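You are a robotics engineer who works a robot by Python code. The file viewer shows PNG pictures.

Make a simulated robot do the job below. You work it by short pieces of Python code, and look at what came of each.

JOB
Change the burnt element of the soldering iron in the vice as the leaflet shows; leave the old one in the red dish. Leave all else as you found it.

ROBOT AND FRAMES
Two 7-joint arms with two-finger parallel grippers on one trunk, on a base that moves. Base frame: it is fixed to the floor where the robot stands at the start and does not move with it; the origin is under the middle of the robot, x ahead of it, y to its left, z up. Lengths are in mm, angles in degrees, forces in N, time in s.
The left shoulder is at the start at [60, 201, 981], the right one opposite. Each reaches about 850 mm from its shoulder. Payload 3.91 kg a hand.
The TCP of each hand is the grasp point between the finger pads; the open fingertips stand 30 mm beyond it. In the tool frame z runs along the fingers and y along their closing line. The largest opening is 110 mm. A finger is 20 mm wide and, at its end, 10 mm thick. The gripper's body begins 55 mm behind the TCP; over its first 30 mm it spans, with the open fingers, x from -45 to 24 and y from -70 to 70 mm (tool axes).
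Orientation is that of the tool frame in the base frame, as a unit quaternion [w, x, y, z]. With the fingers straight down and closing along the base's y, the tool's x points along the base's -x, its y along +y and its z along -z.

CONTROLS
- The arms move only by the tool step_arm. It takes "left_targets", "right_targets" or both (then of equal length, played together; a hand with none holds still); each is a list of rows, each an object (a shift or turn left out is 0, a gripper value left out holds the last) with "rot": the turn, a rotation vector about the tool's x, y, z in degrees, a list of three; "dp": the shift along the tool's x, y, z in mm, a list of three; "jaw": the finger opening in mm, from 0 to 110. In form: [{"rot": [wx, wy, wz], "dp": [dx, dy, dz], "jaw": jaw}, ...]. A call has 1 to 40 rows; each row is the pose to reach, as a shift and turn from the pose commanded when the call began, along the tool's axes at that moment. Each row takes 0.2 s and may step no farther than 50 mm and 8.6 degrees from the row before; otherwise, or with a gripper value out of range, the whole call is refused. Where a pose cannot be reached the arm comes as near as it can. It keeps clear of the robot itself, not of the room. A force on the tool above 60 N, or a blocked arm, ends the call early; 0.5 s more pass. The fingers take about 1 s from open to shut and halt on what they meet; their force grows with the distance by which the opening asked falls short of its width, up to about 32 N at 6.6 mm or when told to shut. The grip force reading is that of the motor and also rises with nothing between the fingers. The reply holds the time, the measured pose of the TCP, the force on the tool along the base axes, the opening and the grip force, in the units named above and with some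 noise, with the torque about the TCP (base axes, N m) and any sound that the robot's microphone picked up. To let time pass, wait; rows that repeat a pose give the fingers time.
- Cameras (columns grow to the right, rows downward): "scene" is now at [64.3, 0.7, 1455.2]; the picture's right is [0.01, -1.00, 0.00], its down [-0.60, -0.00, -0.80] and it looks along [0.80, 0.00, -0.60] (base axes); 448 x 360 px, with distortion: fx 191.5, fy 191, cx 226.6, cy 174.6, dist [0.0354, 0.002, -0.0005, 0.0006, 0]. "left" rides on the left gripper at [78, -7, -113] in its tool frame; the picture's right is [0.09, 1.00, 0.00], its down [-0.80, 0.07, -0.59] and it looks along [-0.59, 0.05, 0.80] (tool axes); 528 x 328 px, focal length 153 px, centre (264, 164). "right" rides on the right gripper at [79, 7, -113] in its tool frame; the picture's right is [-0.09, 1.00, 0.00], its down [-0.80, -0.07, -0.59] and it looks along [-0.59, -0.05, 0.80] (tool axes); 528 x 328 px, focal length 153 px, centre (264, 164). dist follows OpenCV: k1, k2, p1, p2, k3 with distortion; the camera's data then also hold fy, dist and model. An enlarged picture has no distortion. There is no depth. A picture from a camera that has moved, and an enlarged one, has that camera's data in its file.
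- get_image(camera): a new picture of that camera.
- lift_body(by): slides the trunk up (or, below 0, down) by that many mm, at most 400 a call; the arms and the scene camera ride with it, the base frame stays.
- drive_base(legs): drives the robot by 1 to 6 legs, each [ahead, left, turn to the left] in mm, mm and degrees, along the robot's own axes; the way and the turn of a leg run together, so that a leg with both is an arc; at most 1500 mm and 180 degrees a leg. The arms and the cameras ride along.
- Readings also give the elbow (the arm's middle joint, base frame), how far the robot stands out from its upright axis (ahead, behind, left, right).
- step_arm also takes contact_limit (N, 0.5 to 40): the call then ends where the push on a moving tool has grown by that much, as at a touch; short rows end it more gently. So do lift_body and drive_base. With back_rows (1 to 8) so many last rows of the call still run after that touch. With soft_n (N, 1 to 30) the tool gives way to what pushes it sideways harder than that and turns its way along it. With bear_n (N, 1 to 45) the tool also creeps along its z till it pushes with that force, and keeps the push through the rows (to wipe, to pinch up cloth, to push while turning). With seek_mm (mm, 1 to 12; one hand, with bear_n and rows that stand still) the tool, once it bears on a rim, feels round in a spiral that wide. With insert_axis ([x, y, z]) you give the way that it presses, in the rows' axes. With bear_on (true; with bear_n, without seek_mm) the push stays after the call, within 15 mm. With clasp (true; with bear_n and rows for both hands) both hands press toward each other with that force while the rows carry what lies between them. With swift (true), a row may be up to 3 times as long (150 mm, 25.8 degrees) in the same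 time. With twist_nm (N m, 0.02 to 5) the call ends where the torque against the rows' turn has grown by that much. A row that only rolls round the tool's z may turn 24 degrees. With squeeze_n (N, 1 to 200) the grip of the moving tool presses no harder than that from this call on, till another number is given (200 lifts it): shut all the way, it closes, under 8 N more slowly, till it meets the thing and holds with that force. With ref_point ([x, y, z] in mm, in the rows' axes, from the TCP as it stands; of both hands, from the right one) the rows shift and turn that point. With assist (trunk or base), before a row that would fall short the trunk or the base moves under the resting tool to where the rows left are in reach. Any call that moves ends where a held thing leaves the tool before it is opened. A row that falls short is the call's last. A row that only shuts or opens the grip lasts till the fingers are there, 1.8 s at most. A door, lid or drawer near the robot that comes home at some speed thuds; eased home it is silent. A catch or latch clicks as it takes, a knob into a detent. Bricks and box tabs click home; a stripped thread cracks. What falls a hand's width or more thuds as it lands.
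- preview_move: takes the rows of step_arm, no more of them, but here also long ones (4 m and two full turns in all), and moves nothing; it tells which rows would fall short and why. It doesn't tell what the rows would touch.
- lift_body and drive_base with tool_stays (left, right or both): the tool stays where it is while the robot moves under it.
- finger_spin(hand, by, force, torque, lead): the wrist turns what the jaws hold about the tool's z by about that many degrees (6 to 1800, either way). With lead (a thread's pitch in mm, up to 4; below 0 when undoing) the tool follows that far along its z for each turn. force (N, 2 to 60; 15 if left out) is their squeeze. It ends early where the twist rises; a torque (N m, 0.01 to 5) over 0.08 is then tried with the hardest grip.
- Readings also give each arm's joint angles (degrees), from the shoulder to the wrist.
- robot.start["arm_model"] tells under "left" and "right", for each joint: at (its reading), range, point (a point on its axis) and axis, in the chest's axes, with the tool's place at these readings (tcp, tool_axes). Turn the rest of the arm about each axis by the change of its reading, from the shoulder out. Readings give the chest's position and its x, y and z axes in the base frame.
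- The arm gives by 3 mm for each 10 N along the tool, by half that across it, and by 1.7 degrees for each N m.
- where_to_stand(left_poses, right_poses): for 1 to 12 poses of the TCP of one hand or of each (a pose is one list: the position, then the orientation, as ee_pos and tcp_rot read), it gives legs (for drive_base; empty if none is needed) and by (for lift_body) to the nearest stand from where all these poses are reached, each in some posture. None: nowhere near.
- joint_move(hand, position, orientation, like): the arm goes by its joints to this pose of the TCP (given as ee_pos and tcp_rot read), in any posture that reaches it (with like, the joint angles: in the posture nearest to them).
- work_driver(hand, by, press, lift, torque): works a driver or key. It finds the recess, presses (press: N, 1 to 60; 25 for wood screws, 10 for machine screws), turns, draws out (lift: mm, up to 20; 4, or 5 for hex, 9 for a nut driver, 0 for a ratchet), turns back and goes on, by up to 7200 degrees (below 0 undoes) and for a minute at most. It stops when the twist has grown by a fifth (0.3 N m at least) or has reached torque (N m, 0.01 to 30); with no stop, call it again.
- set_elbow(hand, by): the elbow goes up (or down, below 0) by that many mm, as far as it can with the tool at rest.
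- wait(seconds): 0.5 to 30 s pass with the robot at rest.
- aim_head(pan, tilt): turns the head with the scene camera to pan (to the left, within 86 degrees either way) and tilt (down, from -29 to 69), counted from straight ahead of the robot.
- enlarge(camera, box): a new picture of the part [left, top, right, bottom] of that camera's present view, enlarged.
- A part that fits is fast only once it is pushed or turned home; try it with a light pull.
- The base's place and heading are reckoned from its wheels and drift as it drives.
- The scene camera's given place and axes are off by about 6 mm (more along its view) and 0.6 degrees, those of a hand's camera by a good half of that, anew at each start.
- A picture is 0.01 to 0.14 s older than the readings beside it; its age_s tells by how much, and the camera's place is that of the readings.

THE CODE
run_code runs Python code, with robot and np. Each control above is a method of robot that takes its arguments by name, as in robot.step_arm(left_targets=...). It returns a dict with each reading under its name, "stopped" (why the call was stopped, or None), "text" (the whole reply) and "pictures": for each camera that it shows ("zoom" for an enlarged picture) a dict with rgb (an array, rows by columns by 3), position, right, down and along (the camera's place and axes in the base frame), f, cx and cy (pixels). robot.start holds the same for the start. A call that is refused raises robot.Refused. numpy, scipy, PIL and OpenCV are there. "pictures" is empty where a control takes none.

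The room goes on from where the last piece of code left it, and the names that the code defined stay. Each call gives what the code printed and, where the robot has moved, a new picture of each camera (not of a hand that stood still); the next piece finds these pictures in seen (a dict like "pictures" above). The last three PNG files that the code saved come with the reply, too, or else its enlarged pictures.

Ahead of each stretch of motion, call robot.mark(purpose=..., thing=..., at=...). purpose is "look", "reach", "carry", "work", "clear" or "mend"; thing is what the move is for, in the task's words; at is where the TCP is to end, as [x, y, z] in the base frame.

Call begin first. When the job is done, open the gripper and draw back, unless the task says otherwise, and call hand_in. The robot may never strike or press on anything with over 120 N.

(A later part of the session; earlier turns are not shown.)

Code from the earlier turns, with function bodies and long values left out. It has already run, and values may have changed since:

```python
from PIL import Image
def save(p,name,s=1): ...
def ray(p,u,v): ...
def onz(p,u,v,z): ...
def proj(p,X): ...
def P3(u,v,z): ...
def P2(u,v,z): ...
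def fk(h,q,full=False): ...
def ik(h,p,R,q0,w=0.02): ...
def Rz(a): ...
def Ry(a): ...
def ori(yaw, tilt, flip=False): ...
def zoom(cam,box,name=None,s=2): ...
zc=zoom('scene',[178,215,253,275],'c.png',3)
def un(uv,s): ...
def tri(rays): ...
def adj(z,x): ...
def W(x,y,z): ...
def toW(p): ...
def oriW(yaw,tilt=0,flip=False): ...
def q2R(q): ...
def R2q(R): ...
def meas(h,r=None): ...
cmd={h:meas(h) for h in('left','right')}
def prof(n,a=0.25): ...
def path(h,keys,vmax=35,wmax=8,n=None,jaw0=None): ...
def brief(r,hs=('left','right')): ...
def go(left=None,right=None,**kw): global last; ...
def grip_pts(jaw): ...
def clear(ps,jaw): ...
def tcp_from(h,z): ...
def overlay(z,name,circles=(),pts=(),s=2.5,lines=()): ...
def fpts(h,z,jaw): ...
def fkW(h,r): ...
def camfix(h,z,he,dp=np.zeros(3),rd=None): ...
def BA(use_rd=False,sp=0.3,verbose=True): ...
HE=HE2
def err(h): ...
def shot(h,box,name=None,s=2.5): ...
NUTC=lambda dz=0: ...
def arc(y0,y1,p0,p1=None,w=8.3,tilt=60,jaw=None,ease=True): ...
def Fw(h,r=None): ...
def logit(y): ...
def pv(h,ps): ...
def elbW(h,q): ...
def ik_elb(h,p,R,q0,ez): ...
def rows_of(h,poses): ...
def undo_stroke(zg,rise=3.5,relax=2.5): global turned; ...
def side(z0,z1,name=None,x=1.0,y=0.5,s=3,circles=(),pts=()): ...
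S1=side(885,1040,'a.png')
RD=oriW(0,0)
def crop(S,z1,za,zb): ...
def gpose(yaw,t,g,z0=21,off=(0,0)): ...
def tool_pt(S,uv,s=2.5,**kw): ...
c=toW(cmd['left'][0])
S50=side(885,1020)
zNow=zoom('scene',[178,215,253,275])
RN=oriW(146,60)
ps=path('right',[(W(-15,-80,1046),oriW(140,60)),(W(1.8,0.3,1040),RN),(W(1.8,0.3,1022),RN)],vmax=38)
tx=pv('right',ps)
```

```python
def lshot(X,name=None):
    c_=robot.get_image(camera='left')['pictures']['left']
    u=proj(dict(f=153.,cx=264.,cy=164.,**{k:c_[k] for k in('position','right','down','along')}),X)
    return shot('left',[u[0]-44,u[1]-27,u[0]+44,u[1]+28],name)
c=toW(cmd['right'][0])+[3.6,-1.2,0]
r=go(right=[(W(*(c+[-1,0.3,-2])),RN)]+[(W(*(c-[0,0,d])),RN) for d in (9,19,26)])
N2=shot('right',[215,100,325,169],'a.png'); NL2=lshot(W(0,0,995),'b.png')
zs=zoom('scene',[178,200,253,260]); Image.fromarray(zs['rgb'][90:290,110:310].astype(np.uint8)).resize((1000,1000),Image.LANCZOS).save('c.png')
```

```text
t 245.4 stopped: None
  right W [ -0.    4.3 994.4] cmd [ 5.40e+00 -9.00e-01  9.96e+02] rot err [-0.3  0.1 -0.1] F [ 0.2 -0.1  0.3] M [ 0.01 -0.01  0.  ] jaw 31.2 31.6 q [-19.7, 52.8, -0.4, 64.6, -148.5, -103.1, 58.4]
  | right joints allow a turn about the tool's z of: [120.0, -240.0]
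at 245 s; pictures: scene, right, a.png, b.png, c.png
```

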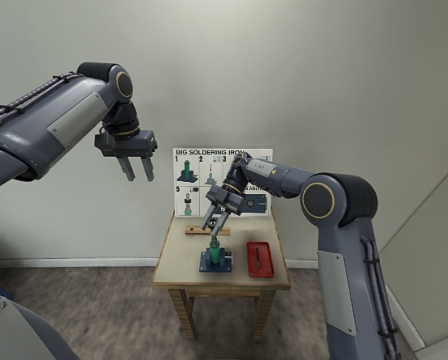

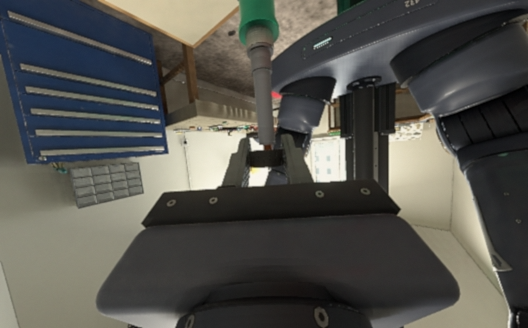

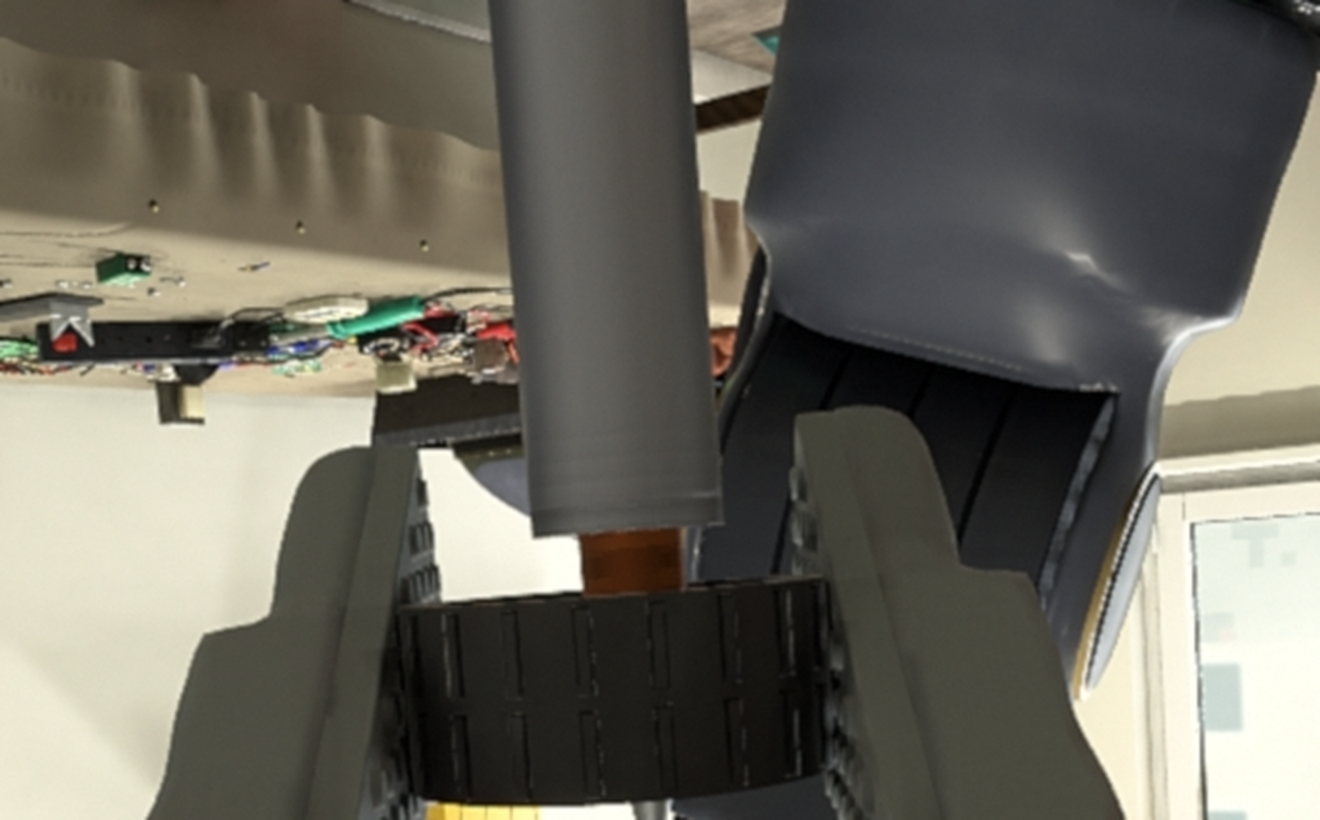

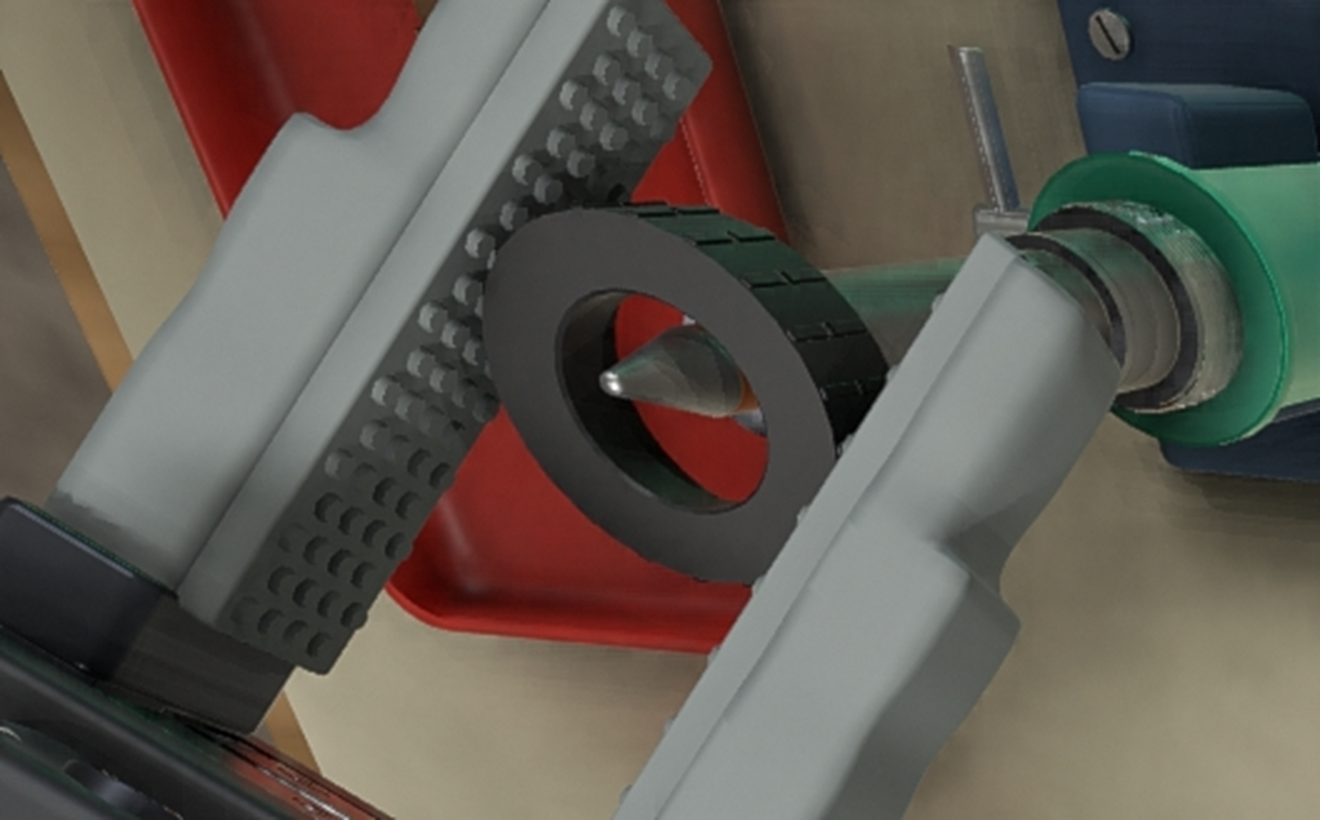

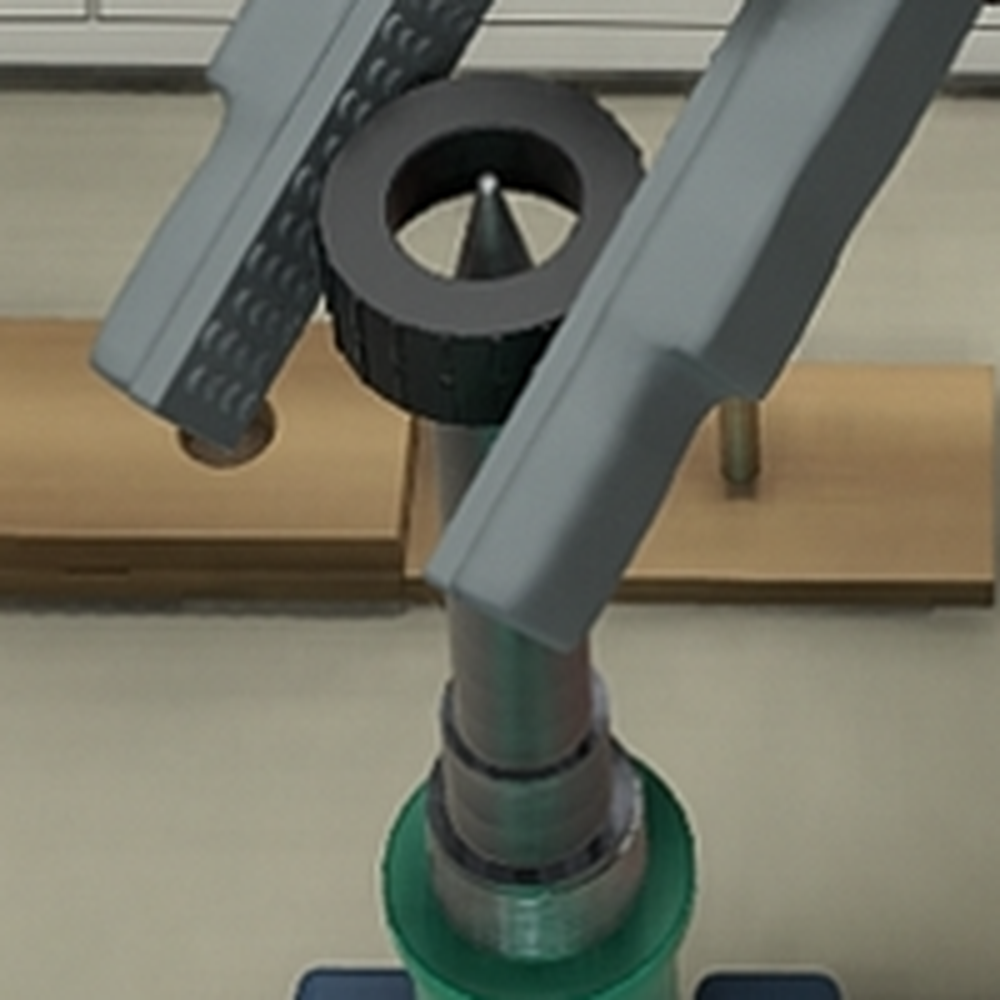

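```python
def sc(uv): return (110+(uv[0]+.5)/5-.5,90+(uv[1]+.5)/5-.5)
print('scene',(toW(onz(zs,*sc((484,203)),998.6))-toW(onz(zs,*sc((487,184)),1004.3))).round(2))
print('left',(toW(onz(NL2,*un((663,402),2.5),998.6))-toW(onz(NL2,*un((612,382),2.5),1004.3))).round(2))
a=tri([ray(adj(zs,HE['scene']),*sc((484,203))),ray(NL2,*un((663,402),2.5))]); b=tri([ray(adj(zs,HE['scene']),*sc((487,184))),ray(NL2,*un((612,382),2.5))])
print((toW(a[0])-toW(b[0])).round(2),a[1],b[1])
```

```text
scene [ 2.33  0.69 -5.7 ]
left [ 2.18  0.42 -5.7 ]
[ 2.14  0.68 -5.4 ] [0.1, 0.1] [0.1, 0.1]
at 245 s; pictures: none, as the robot has not moved
```

```python
c=toW(cmd['right'][0])+[-1.9,-0.55,0]
r=go(right=[(W(*(c-[0,0,d])),RN) for d in (3,8,11)])
N3=shot('right',[215,105,325,174],'a.png'); NL3=lshot(W(0,0,990),'b.png')
zs=zoom('scene',[178,200,253,260]); Image.fromarray(zs['rgb'][90:290,110:310].astype(np.uint8)).resize((1000,1000),Image.LANCZOS).save('c.png')
```

```text
t 246.4 stopped: None
  right W [ 5.00e-01 -1.00e-01  9.84e+02] cmd [  3.5  -1.5 985. ] rot err [-0.3  0.1 -0.1] F [ 0.4 -0.1  0.3] M [0.   0.   0.01] jaw 31.2 32.3 q [-19.4, 53.0, -0.7, 65.9, -148.9, -102.0, 57.1]
  | right joints allow a turn about the tool's z of: [130.0, -240.0]
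at 246 s; pictures: scene, right, a.png, b.png, c.png
```

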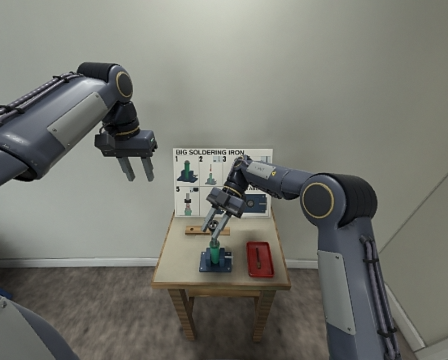

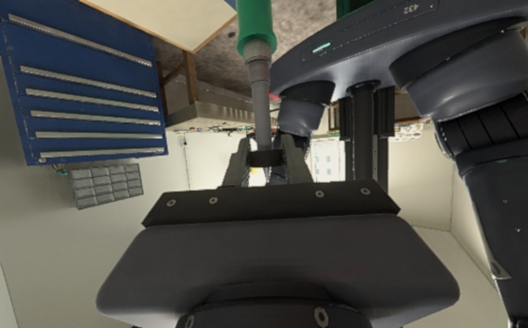

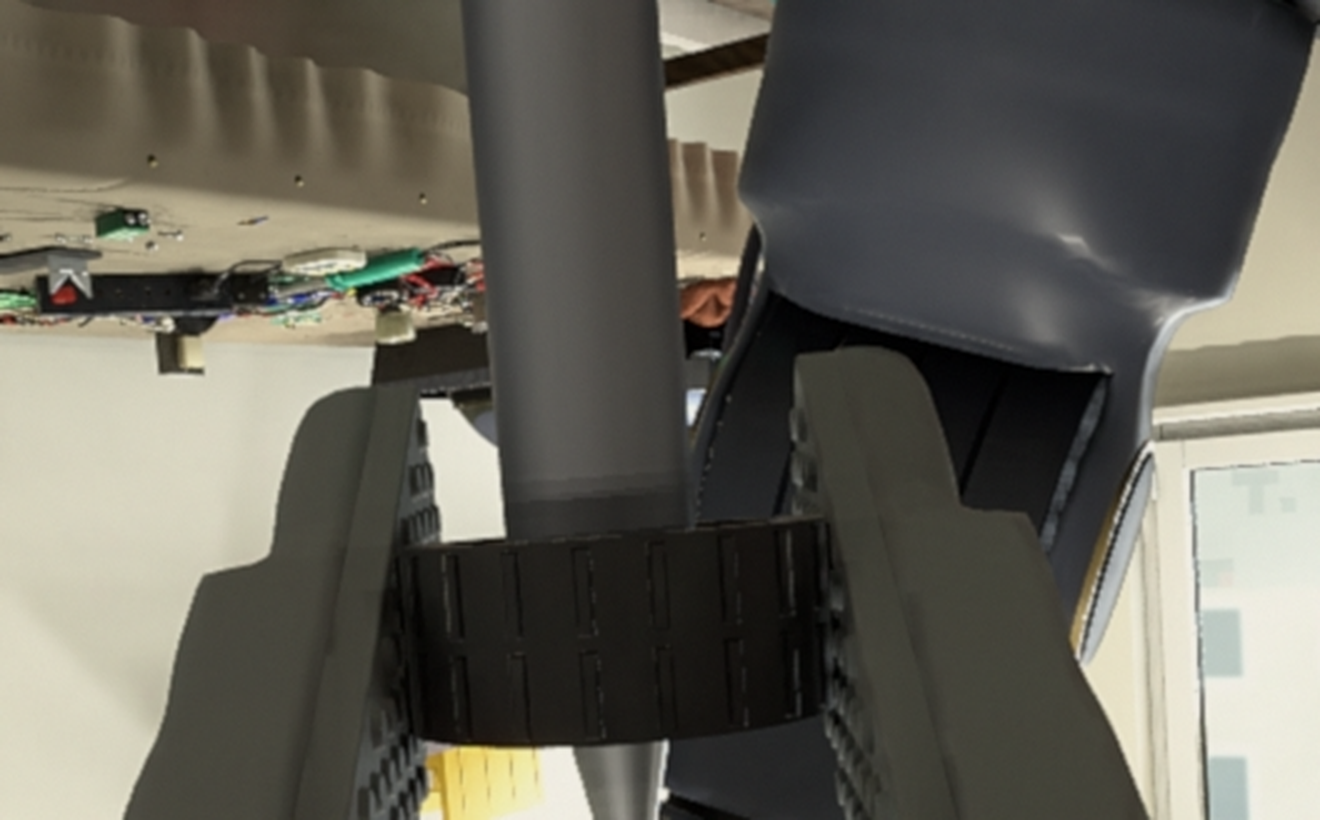

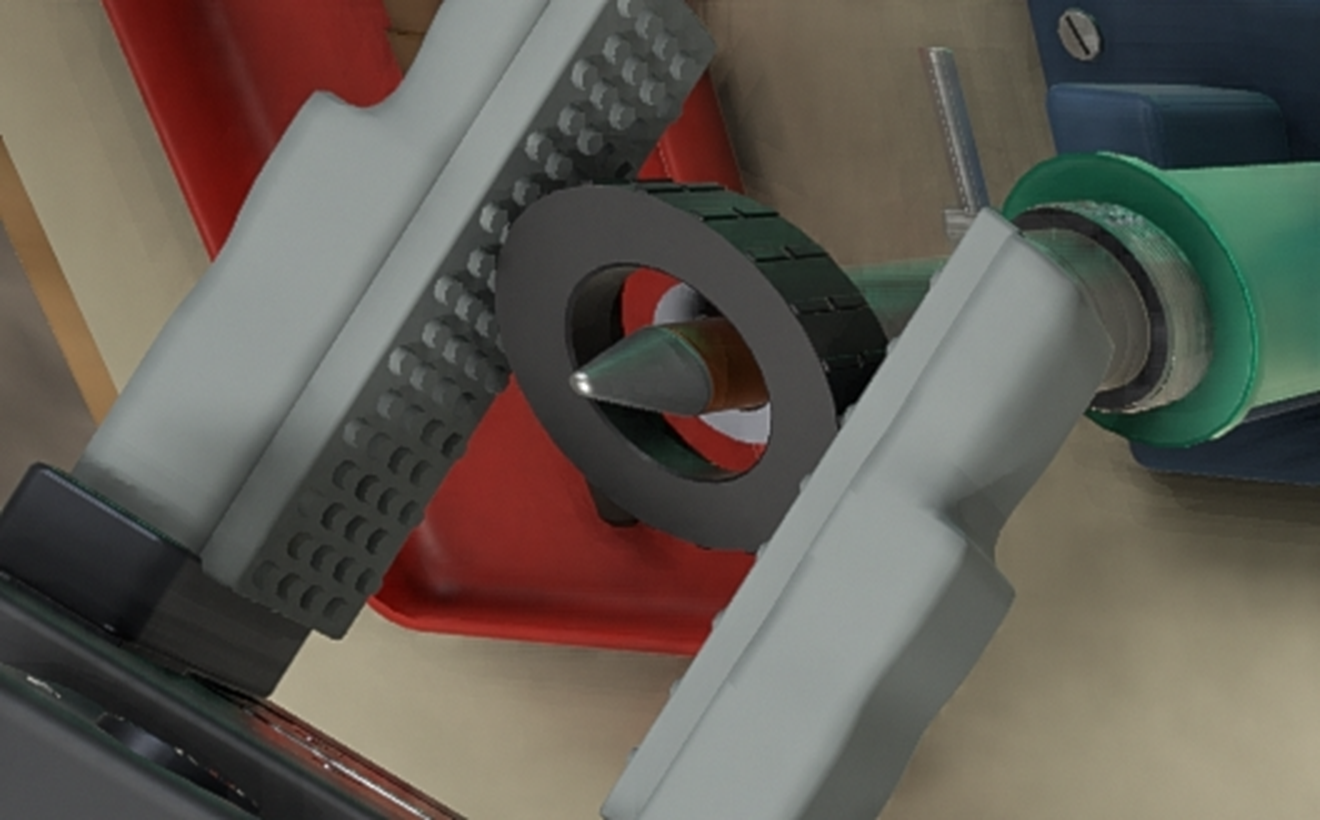

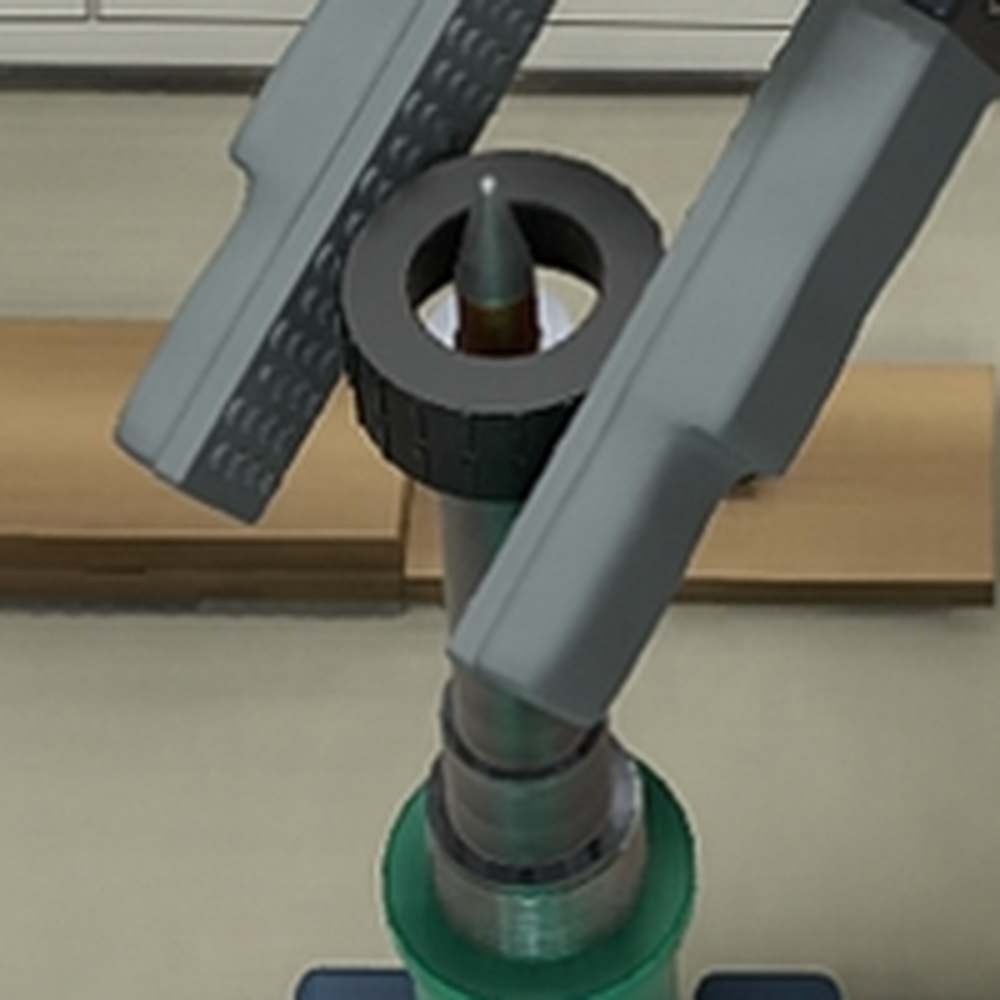

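```python
qa=adj(zs,HE['scene'])
a=tri([ray(qa,*sc((505,278))),ray(NL3,*un((669,372),2.5))]); b=tri([ray(qa,*sc((487,184))),ray(NL3,*un((582,382),2.5))])
d=toW(a[0])-toW(b[0]); print(d.round(2),a[1])
if np.linalg.norm(d[:2])<2:
    c=toW(cmd['right'][0])-np.r_[d[:2]*0.9,0]
    r=go(right=[(W(*(c-[0,0,k])),RN) for k in (3,14,28)])
    N4=shot('right',[215,105,325,174],'a.png'); NL4=lshot(W(0,0,975),'b.png')
    zs=zoom('scene',[178,200,253,260]); Image.fromarray(zs['rgb'][90:290,110:310].astype(np.uint8)).resize((1000,1000),Image.LANCZOS).save('c.png')
```

```text
[  0.58  -1.02 -14.88] [0.0, 0.0]
t 247.4 stopped: None
  right W [8.000e-01 1.600e+00 9.576e+02] cmd [ 3.00e+00 -5.00e-01  9.57e+02] rot err [-0.3  0.1 -0.1] F [-1.2  0.   0.9] M [ 0.   -0.02 -0.04] jaw 31.2 31.8 q [-18.8, 55.2, -1.3, 67.0, -149.3, -99.7, 54.5]
  | right joints allow a turn about the tool's z of: [130.0, -230.0]
at 247 s; pictures: scene, right, a.png, b.png, c.png
```

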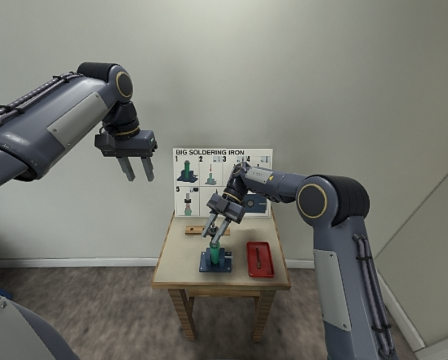

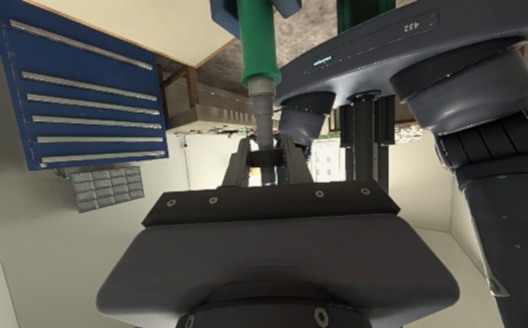

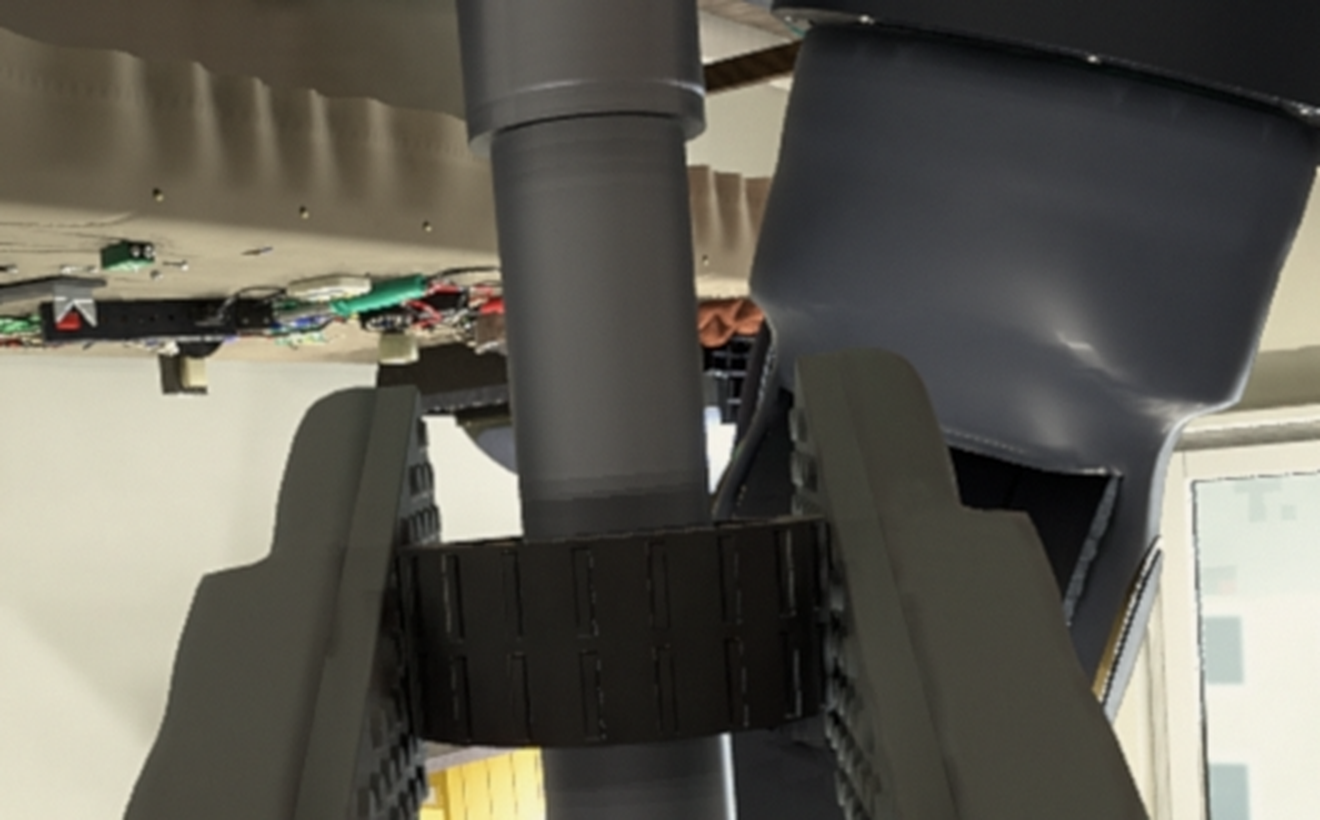

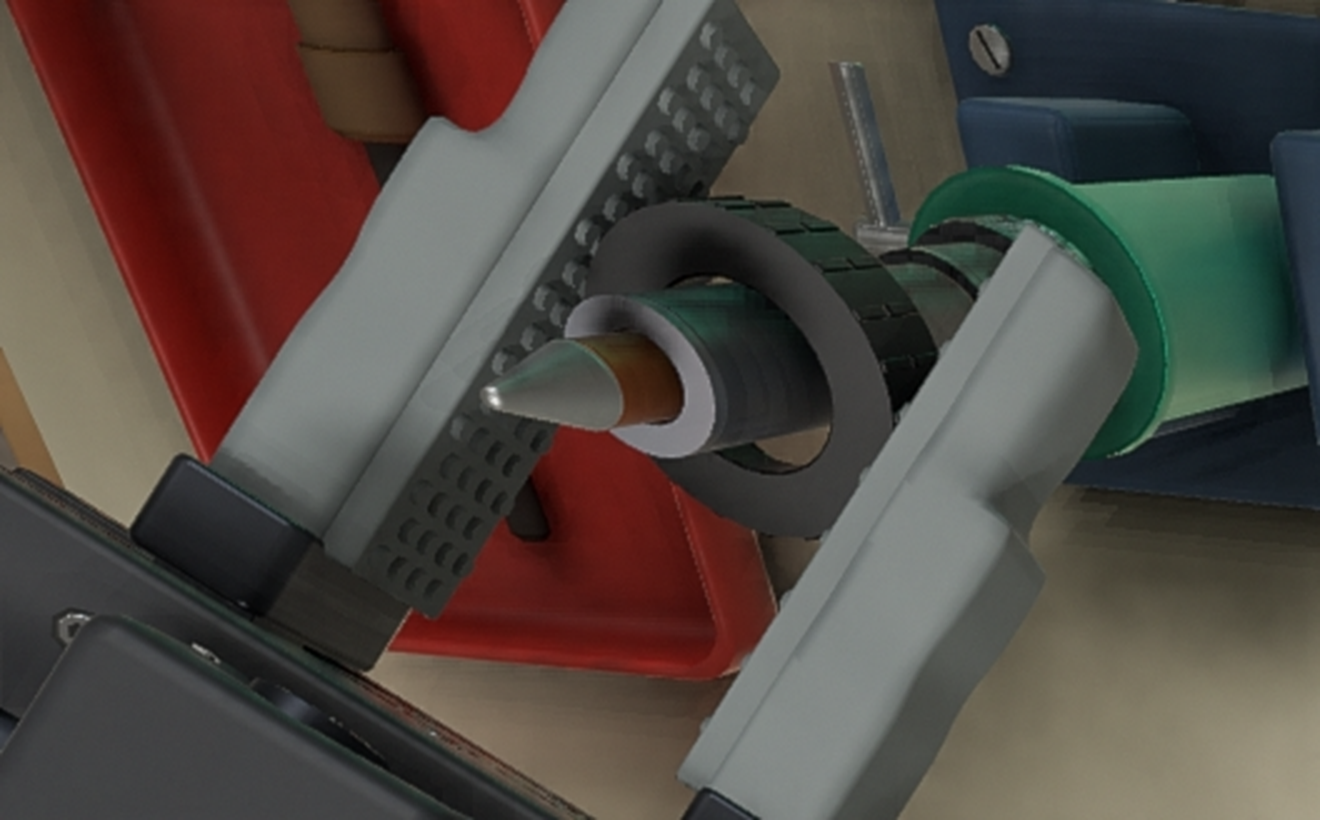

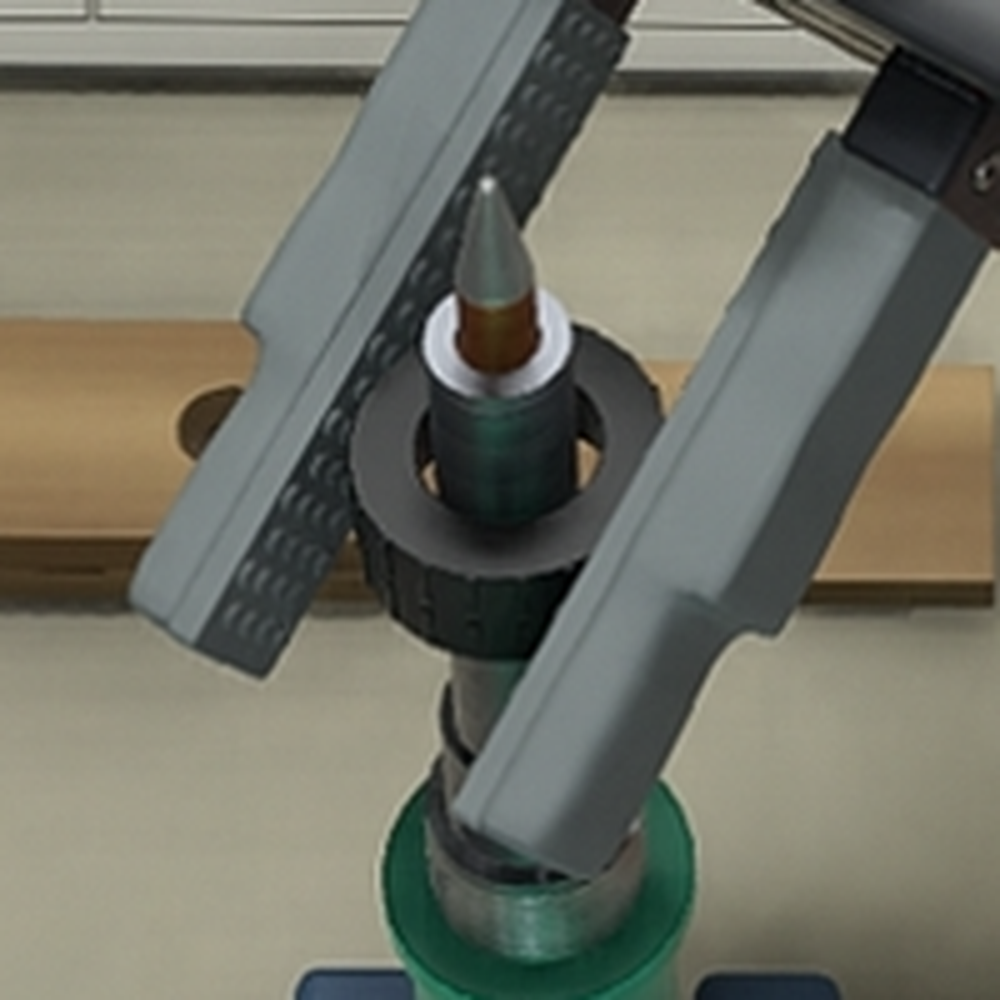

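```python
qa=adj(zs,HE['scene'])
a=tri([ray(qa,*sc((510,450))),ray(NL4,*un((741.5,369),2.5))]); b=tri([ray(qa,*sc((487,184))),ray(NL4,*un((491,398),2.5))])
d=toW(a[0])-toW(b[0]); print(d.round(2),a[1])
if np.linalg.norm(d[:2])<2:
    c=toW(cmd['right'][0])-np.r_[d[:2]*0.9,0]
    r=go(right=[(W(*(c-[0,0,k])),RN) for k in (4,16,28,35)])
    N5=shot('right',[215,105,325,174],'a.png'); NL5=lshot(W(0,0,945),'b.png')
    zs=zoom('scene',[178,200,253,260]); Image.fromarray(zs['rgb'][90:290,110:310].astype(np.uint8)).resize((1000,1000),Image.LANCZOS).save('c.png')
```

```text
[  1.16  -0.25 -42.7 ] [0.1, 0.1]
t 248.5 stopped: None
  right W [-2.00e+00  4.00e-01  9.22e+02] cmd [ 1.90e+00 -3.00e-01  9.22e+02] rot err [-0.2  0.3 -0.1] F [ 0.4 -0.8  0. ] M [-0.01  0.03  0.01] jaw 31.2 32.1 q [-18.0, 57.8, -2.1, 68.9, -149.9, -96.5, 51.0]
  | right joints allow a turn about the tool's z of: [140.0, -230.0]
at 249 s; pictures: scene, right, a.png, b.png, c.png
```

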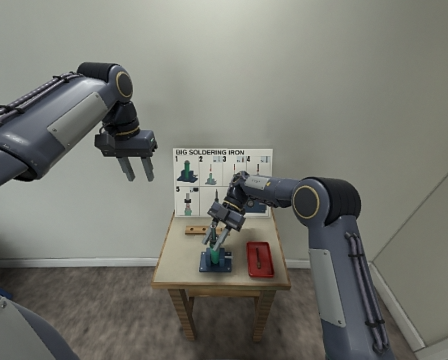

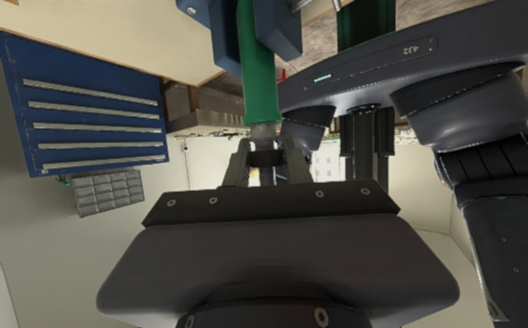

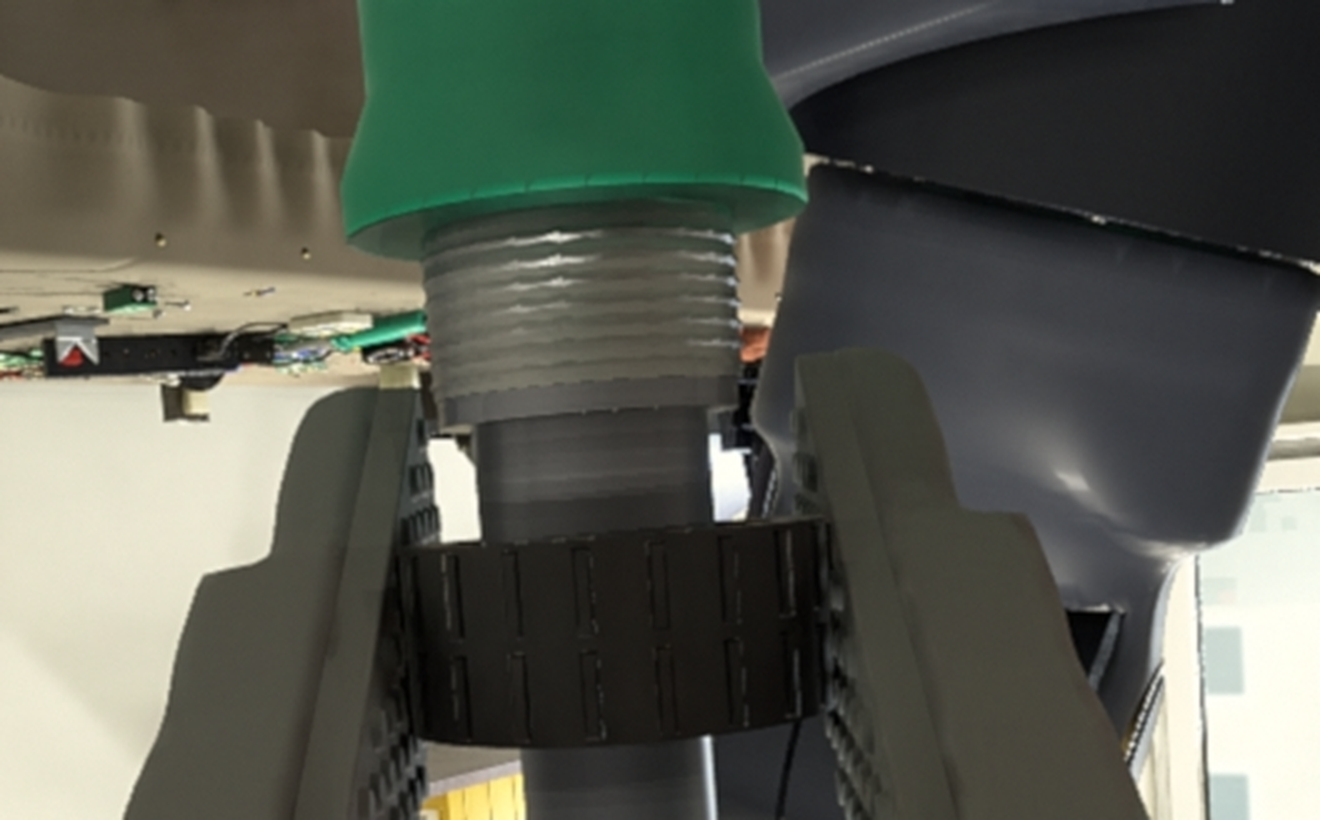

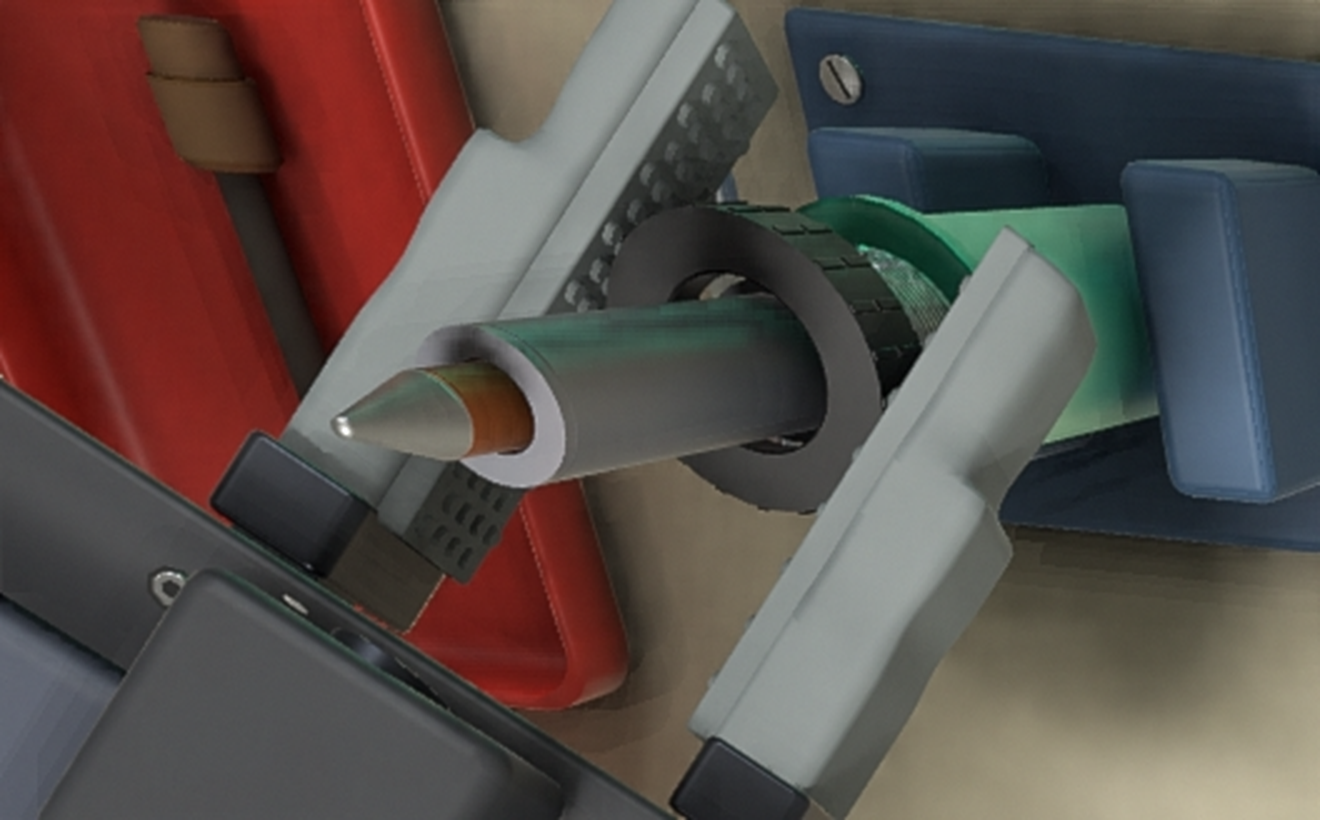

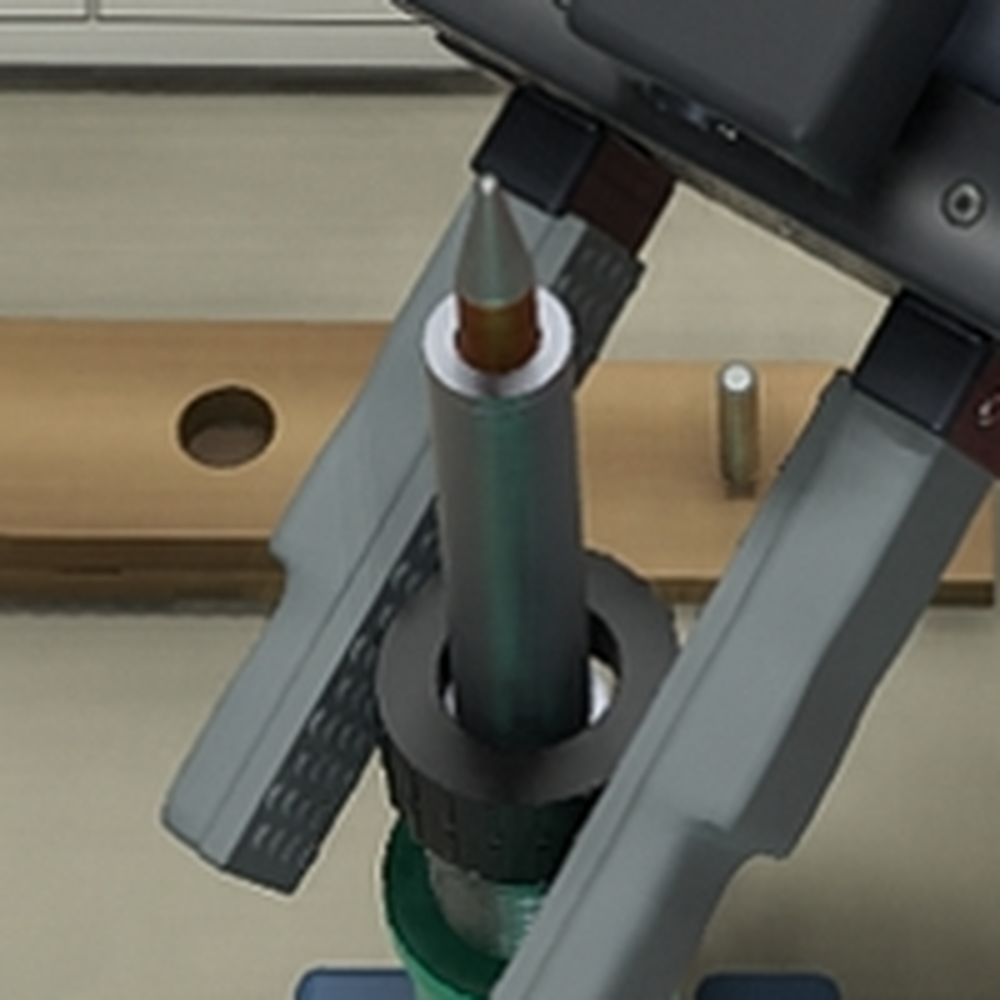

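```python
c=toW(cmd['right'][0])+[0.65,0.95,0]
r=go(right=[(W(*(c-[0,0,k])),RN) for k in (1,3,5.5,8,10,11.3,12.3,13.3)],contact_limit=3.5)
N6=shot('right',[215,105,325,174],'a.png'); NL6=lshot(W(0,0,940),'b.png')
```

```text
t 250.5 stopped: stopped in row 8 (right hand): the force on the tool changed by as much as was asked; the commanded pose now lies on the row's line, as far along as the tool got
  right W [2.000e-01 1.100e+00 9.118e+02] cmd [2.000e-01 1.100e+00 9.118e+02] rot err [0. 0. 0.] F [-0.  -1.2 -1.1] M [ 0.09 -0.    0.03] jaw 31.2 31.5 q [-17.8, 58.9, -2.3, 69.0, -150.0, -95.7, 50.0]
  | right joints allow a turn about the tool's z of: [140.0, -230.0] | stopped in row 8 (right hand): the force on the tool changed by as much as was asked; the commanded pose now lies on the row's line, as far along as the tool got
at 251 s; pictures: scene, right, a.png, b.png
```

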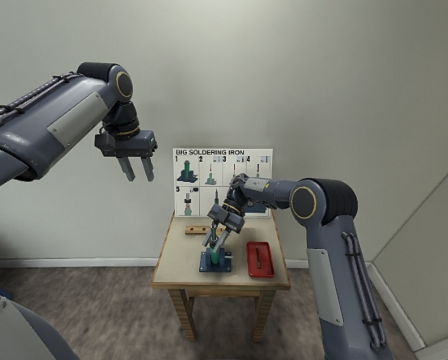

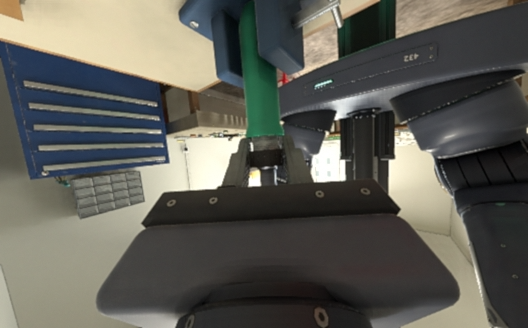

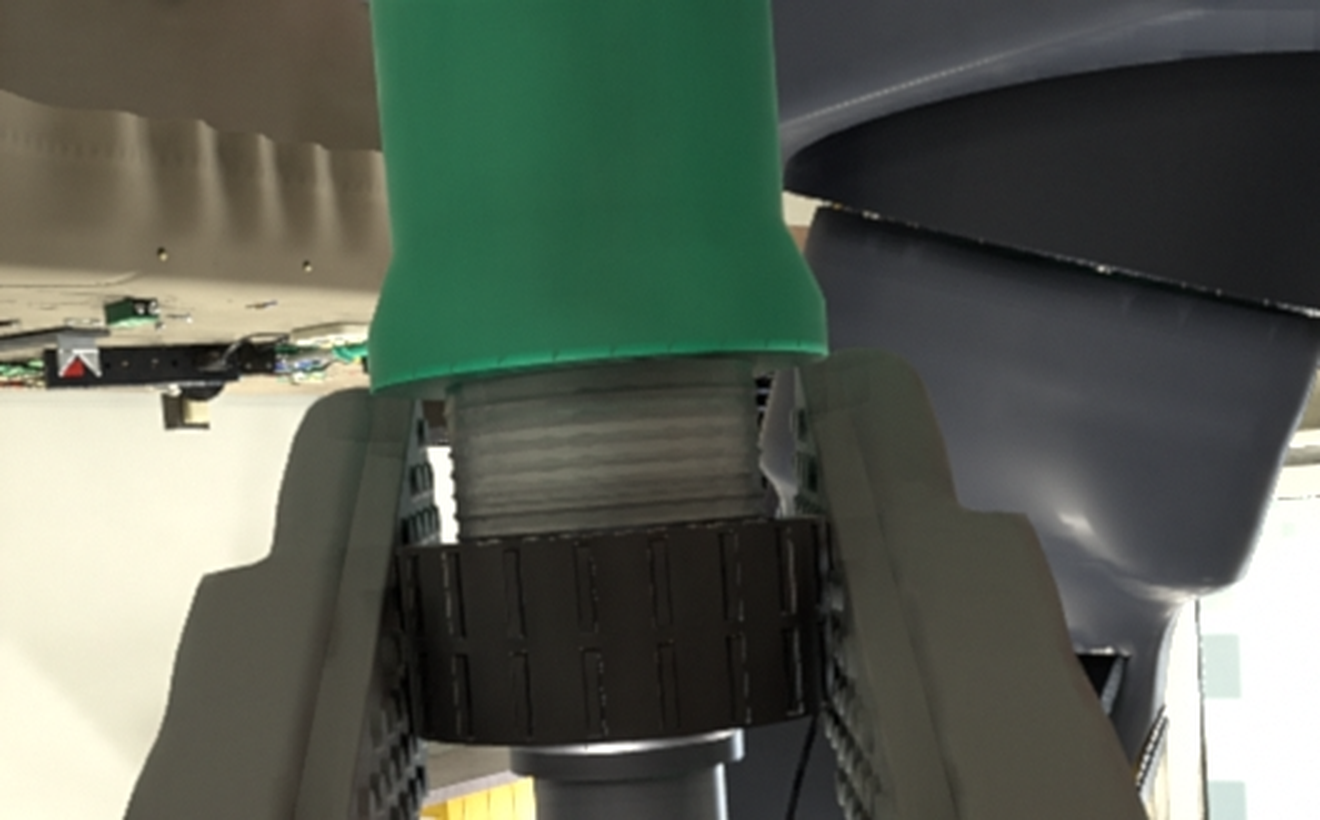

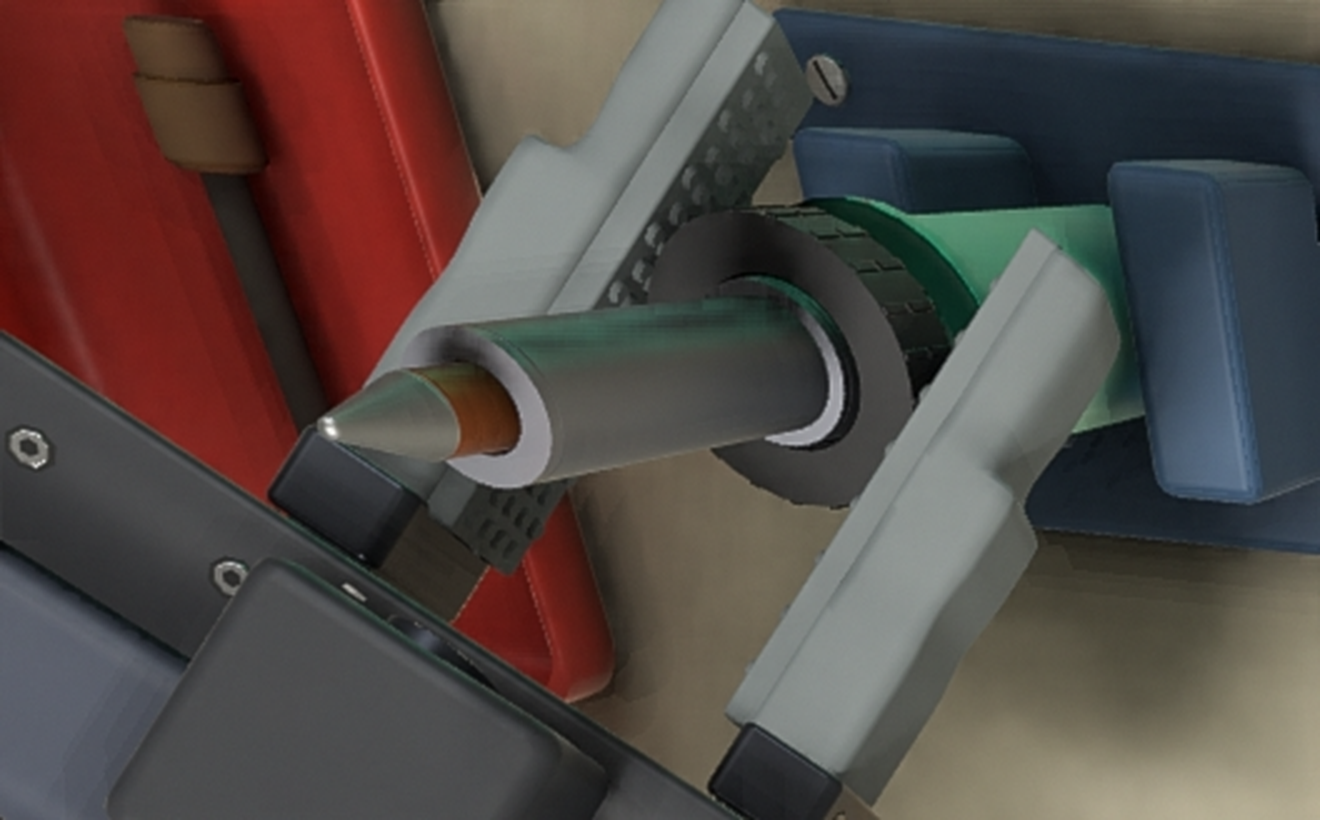

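```python
robot.mark(purpose='work',thing='nut: screw on',at=W(0.5,0.7,906).tolist())
c=toW(cmd['right'][0])
r=go(right=[(W(*(c+[0,-0.2,-1.0])),oriW(144,60))]+arc(144,76,c+[0,-0.2,-1.0],c+[0,-0.3,-1.6]),twist_nm=0.5)
N7=shot('right',[215,105,325,174],'a.png')
```

```text
t 253.3 stopped: None
  right W [1.000e+00 7.000e-01 9.099e+02] cmd [2.000e-01 8.000e-01 9.102e+02] rot err [0.1 0.2 0. ] F [1.9 0.2 6.9] M [0.03 0.29 0.02] jaw 31.2 32.3 q [-12.8, 33.7, 2.0, 118.0, -95.3, -32.4, 39.3]
  | right joints allow a turn about the tool's z of: [130.0, -260.0]
at 253 s; pictures: scene, right, a.png
```

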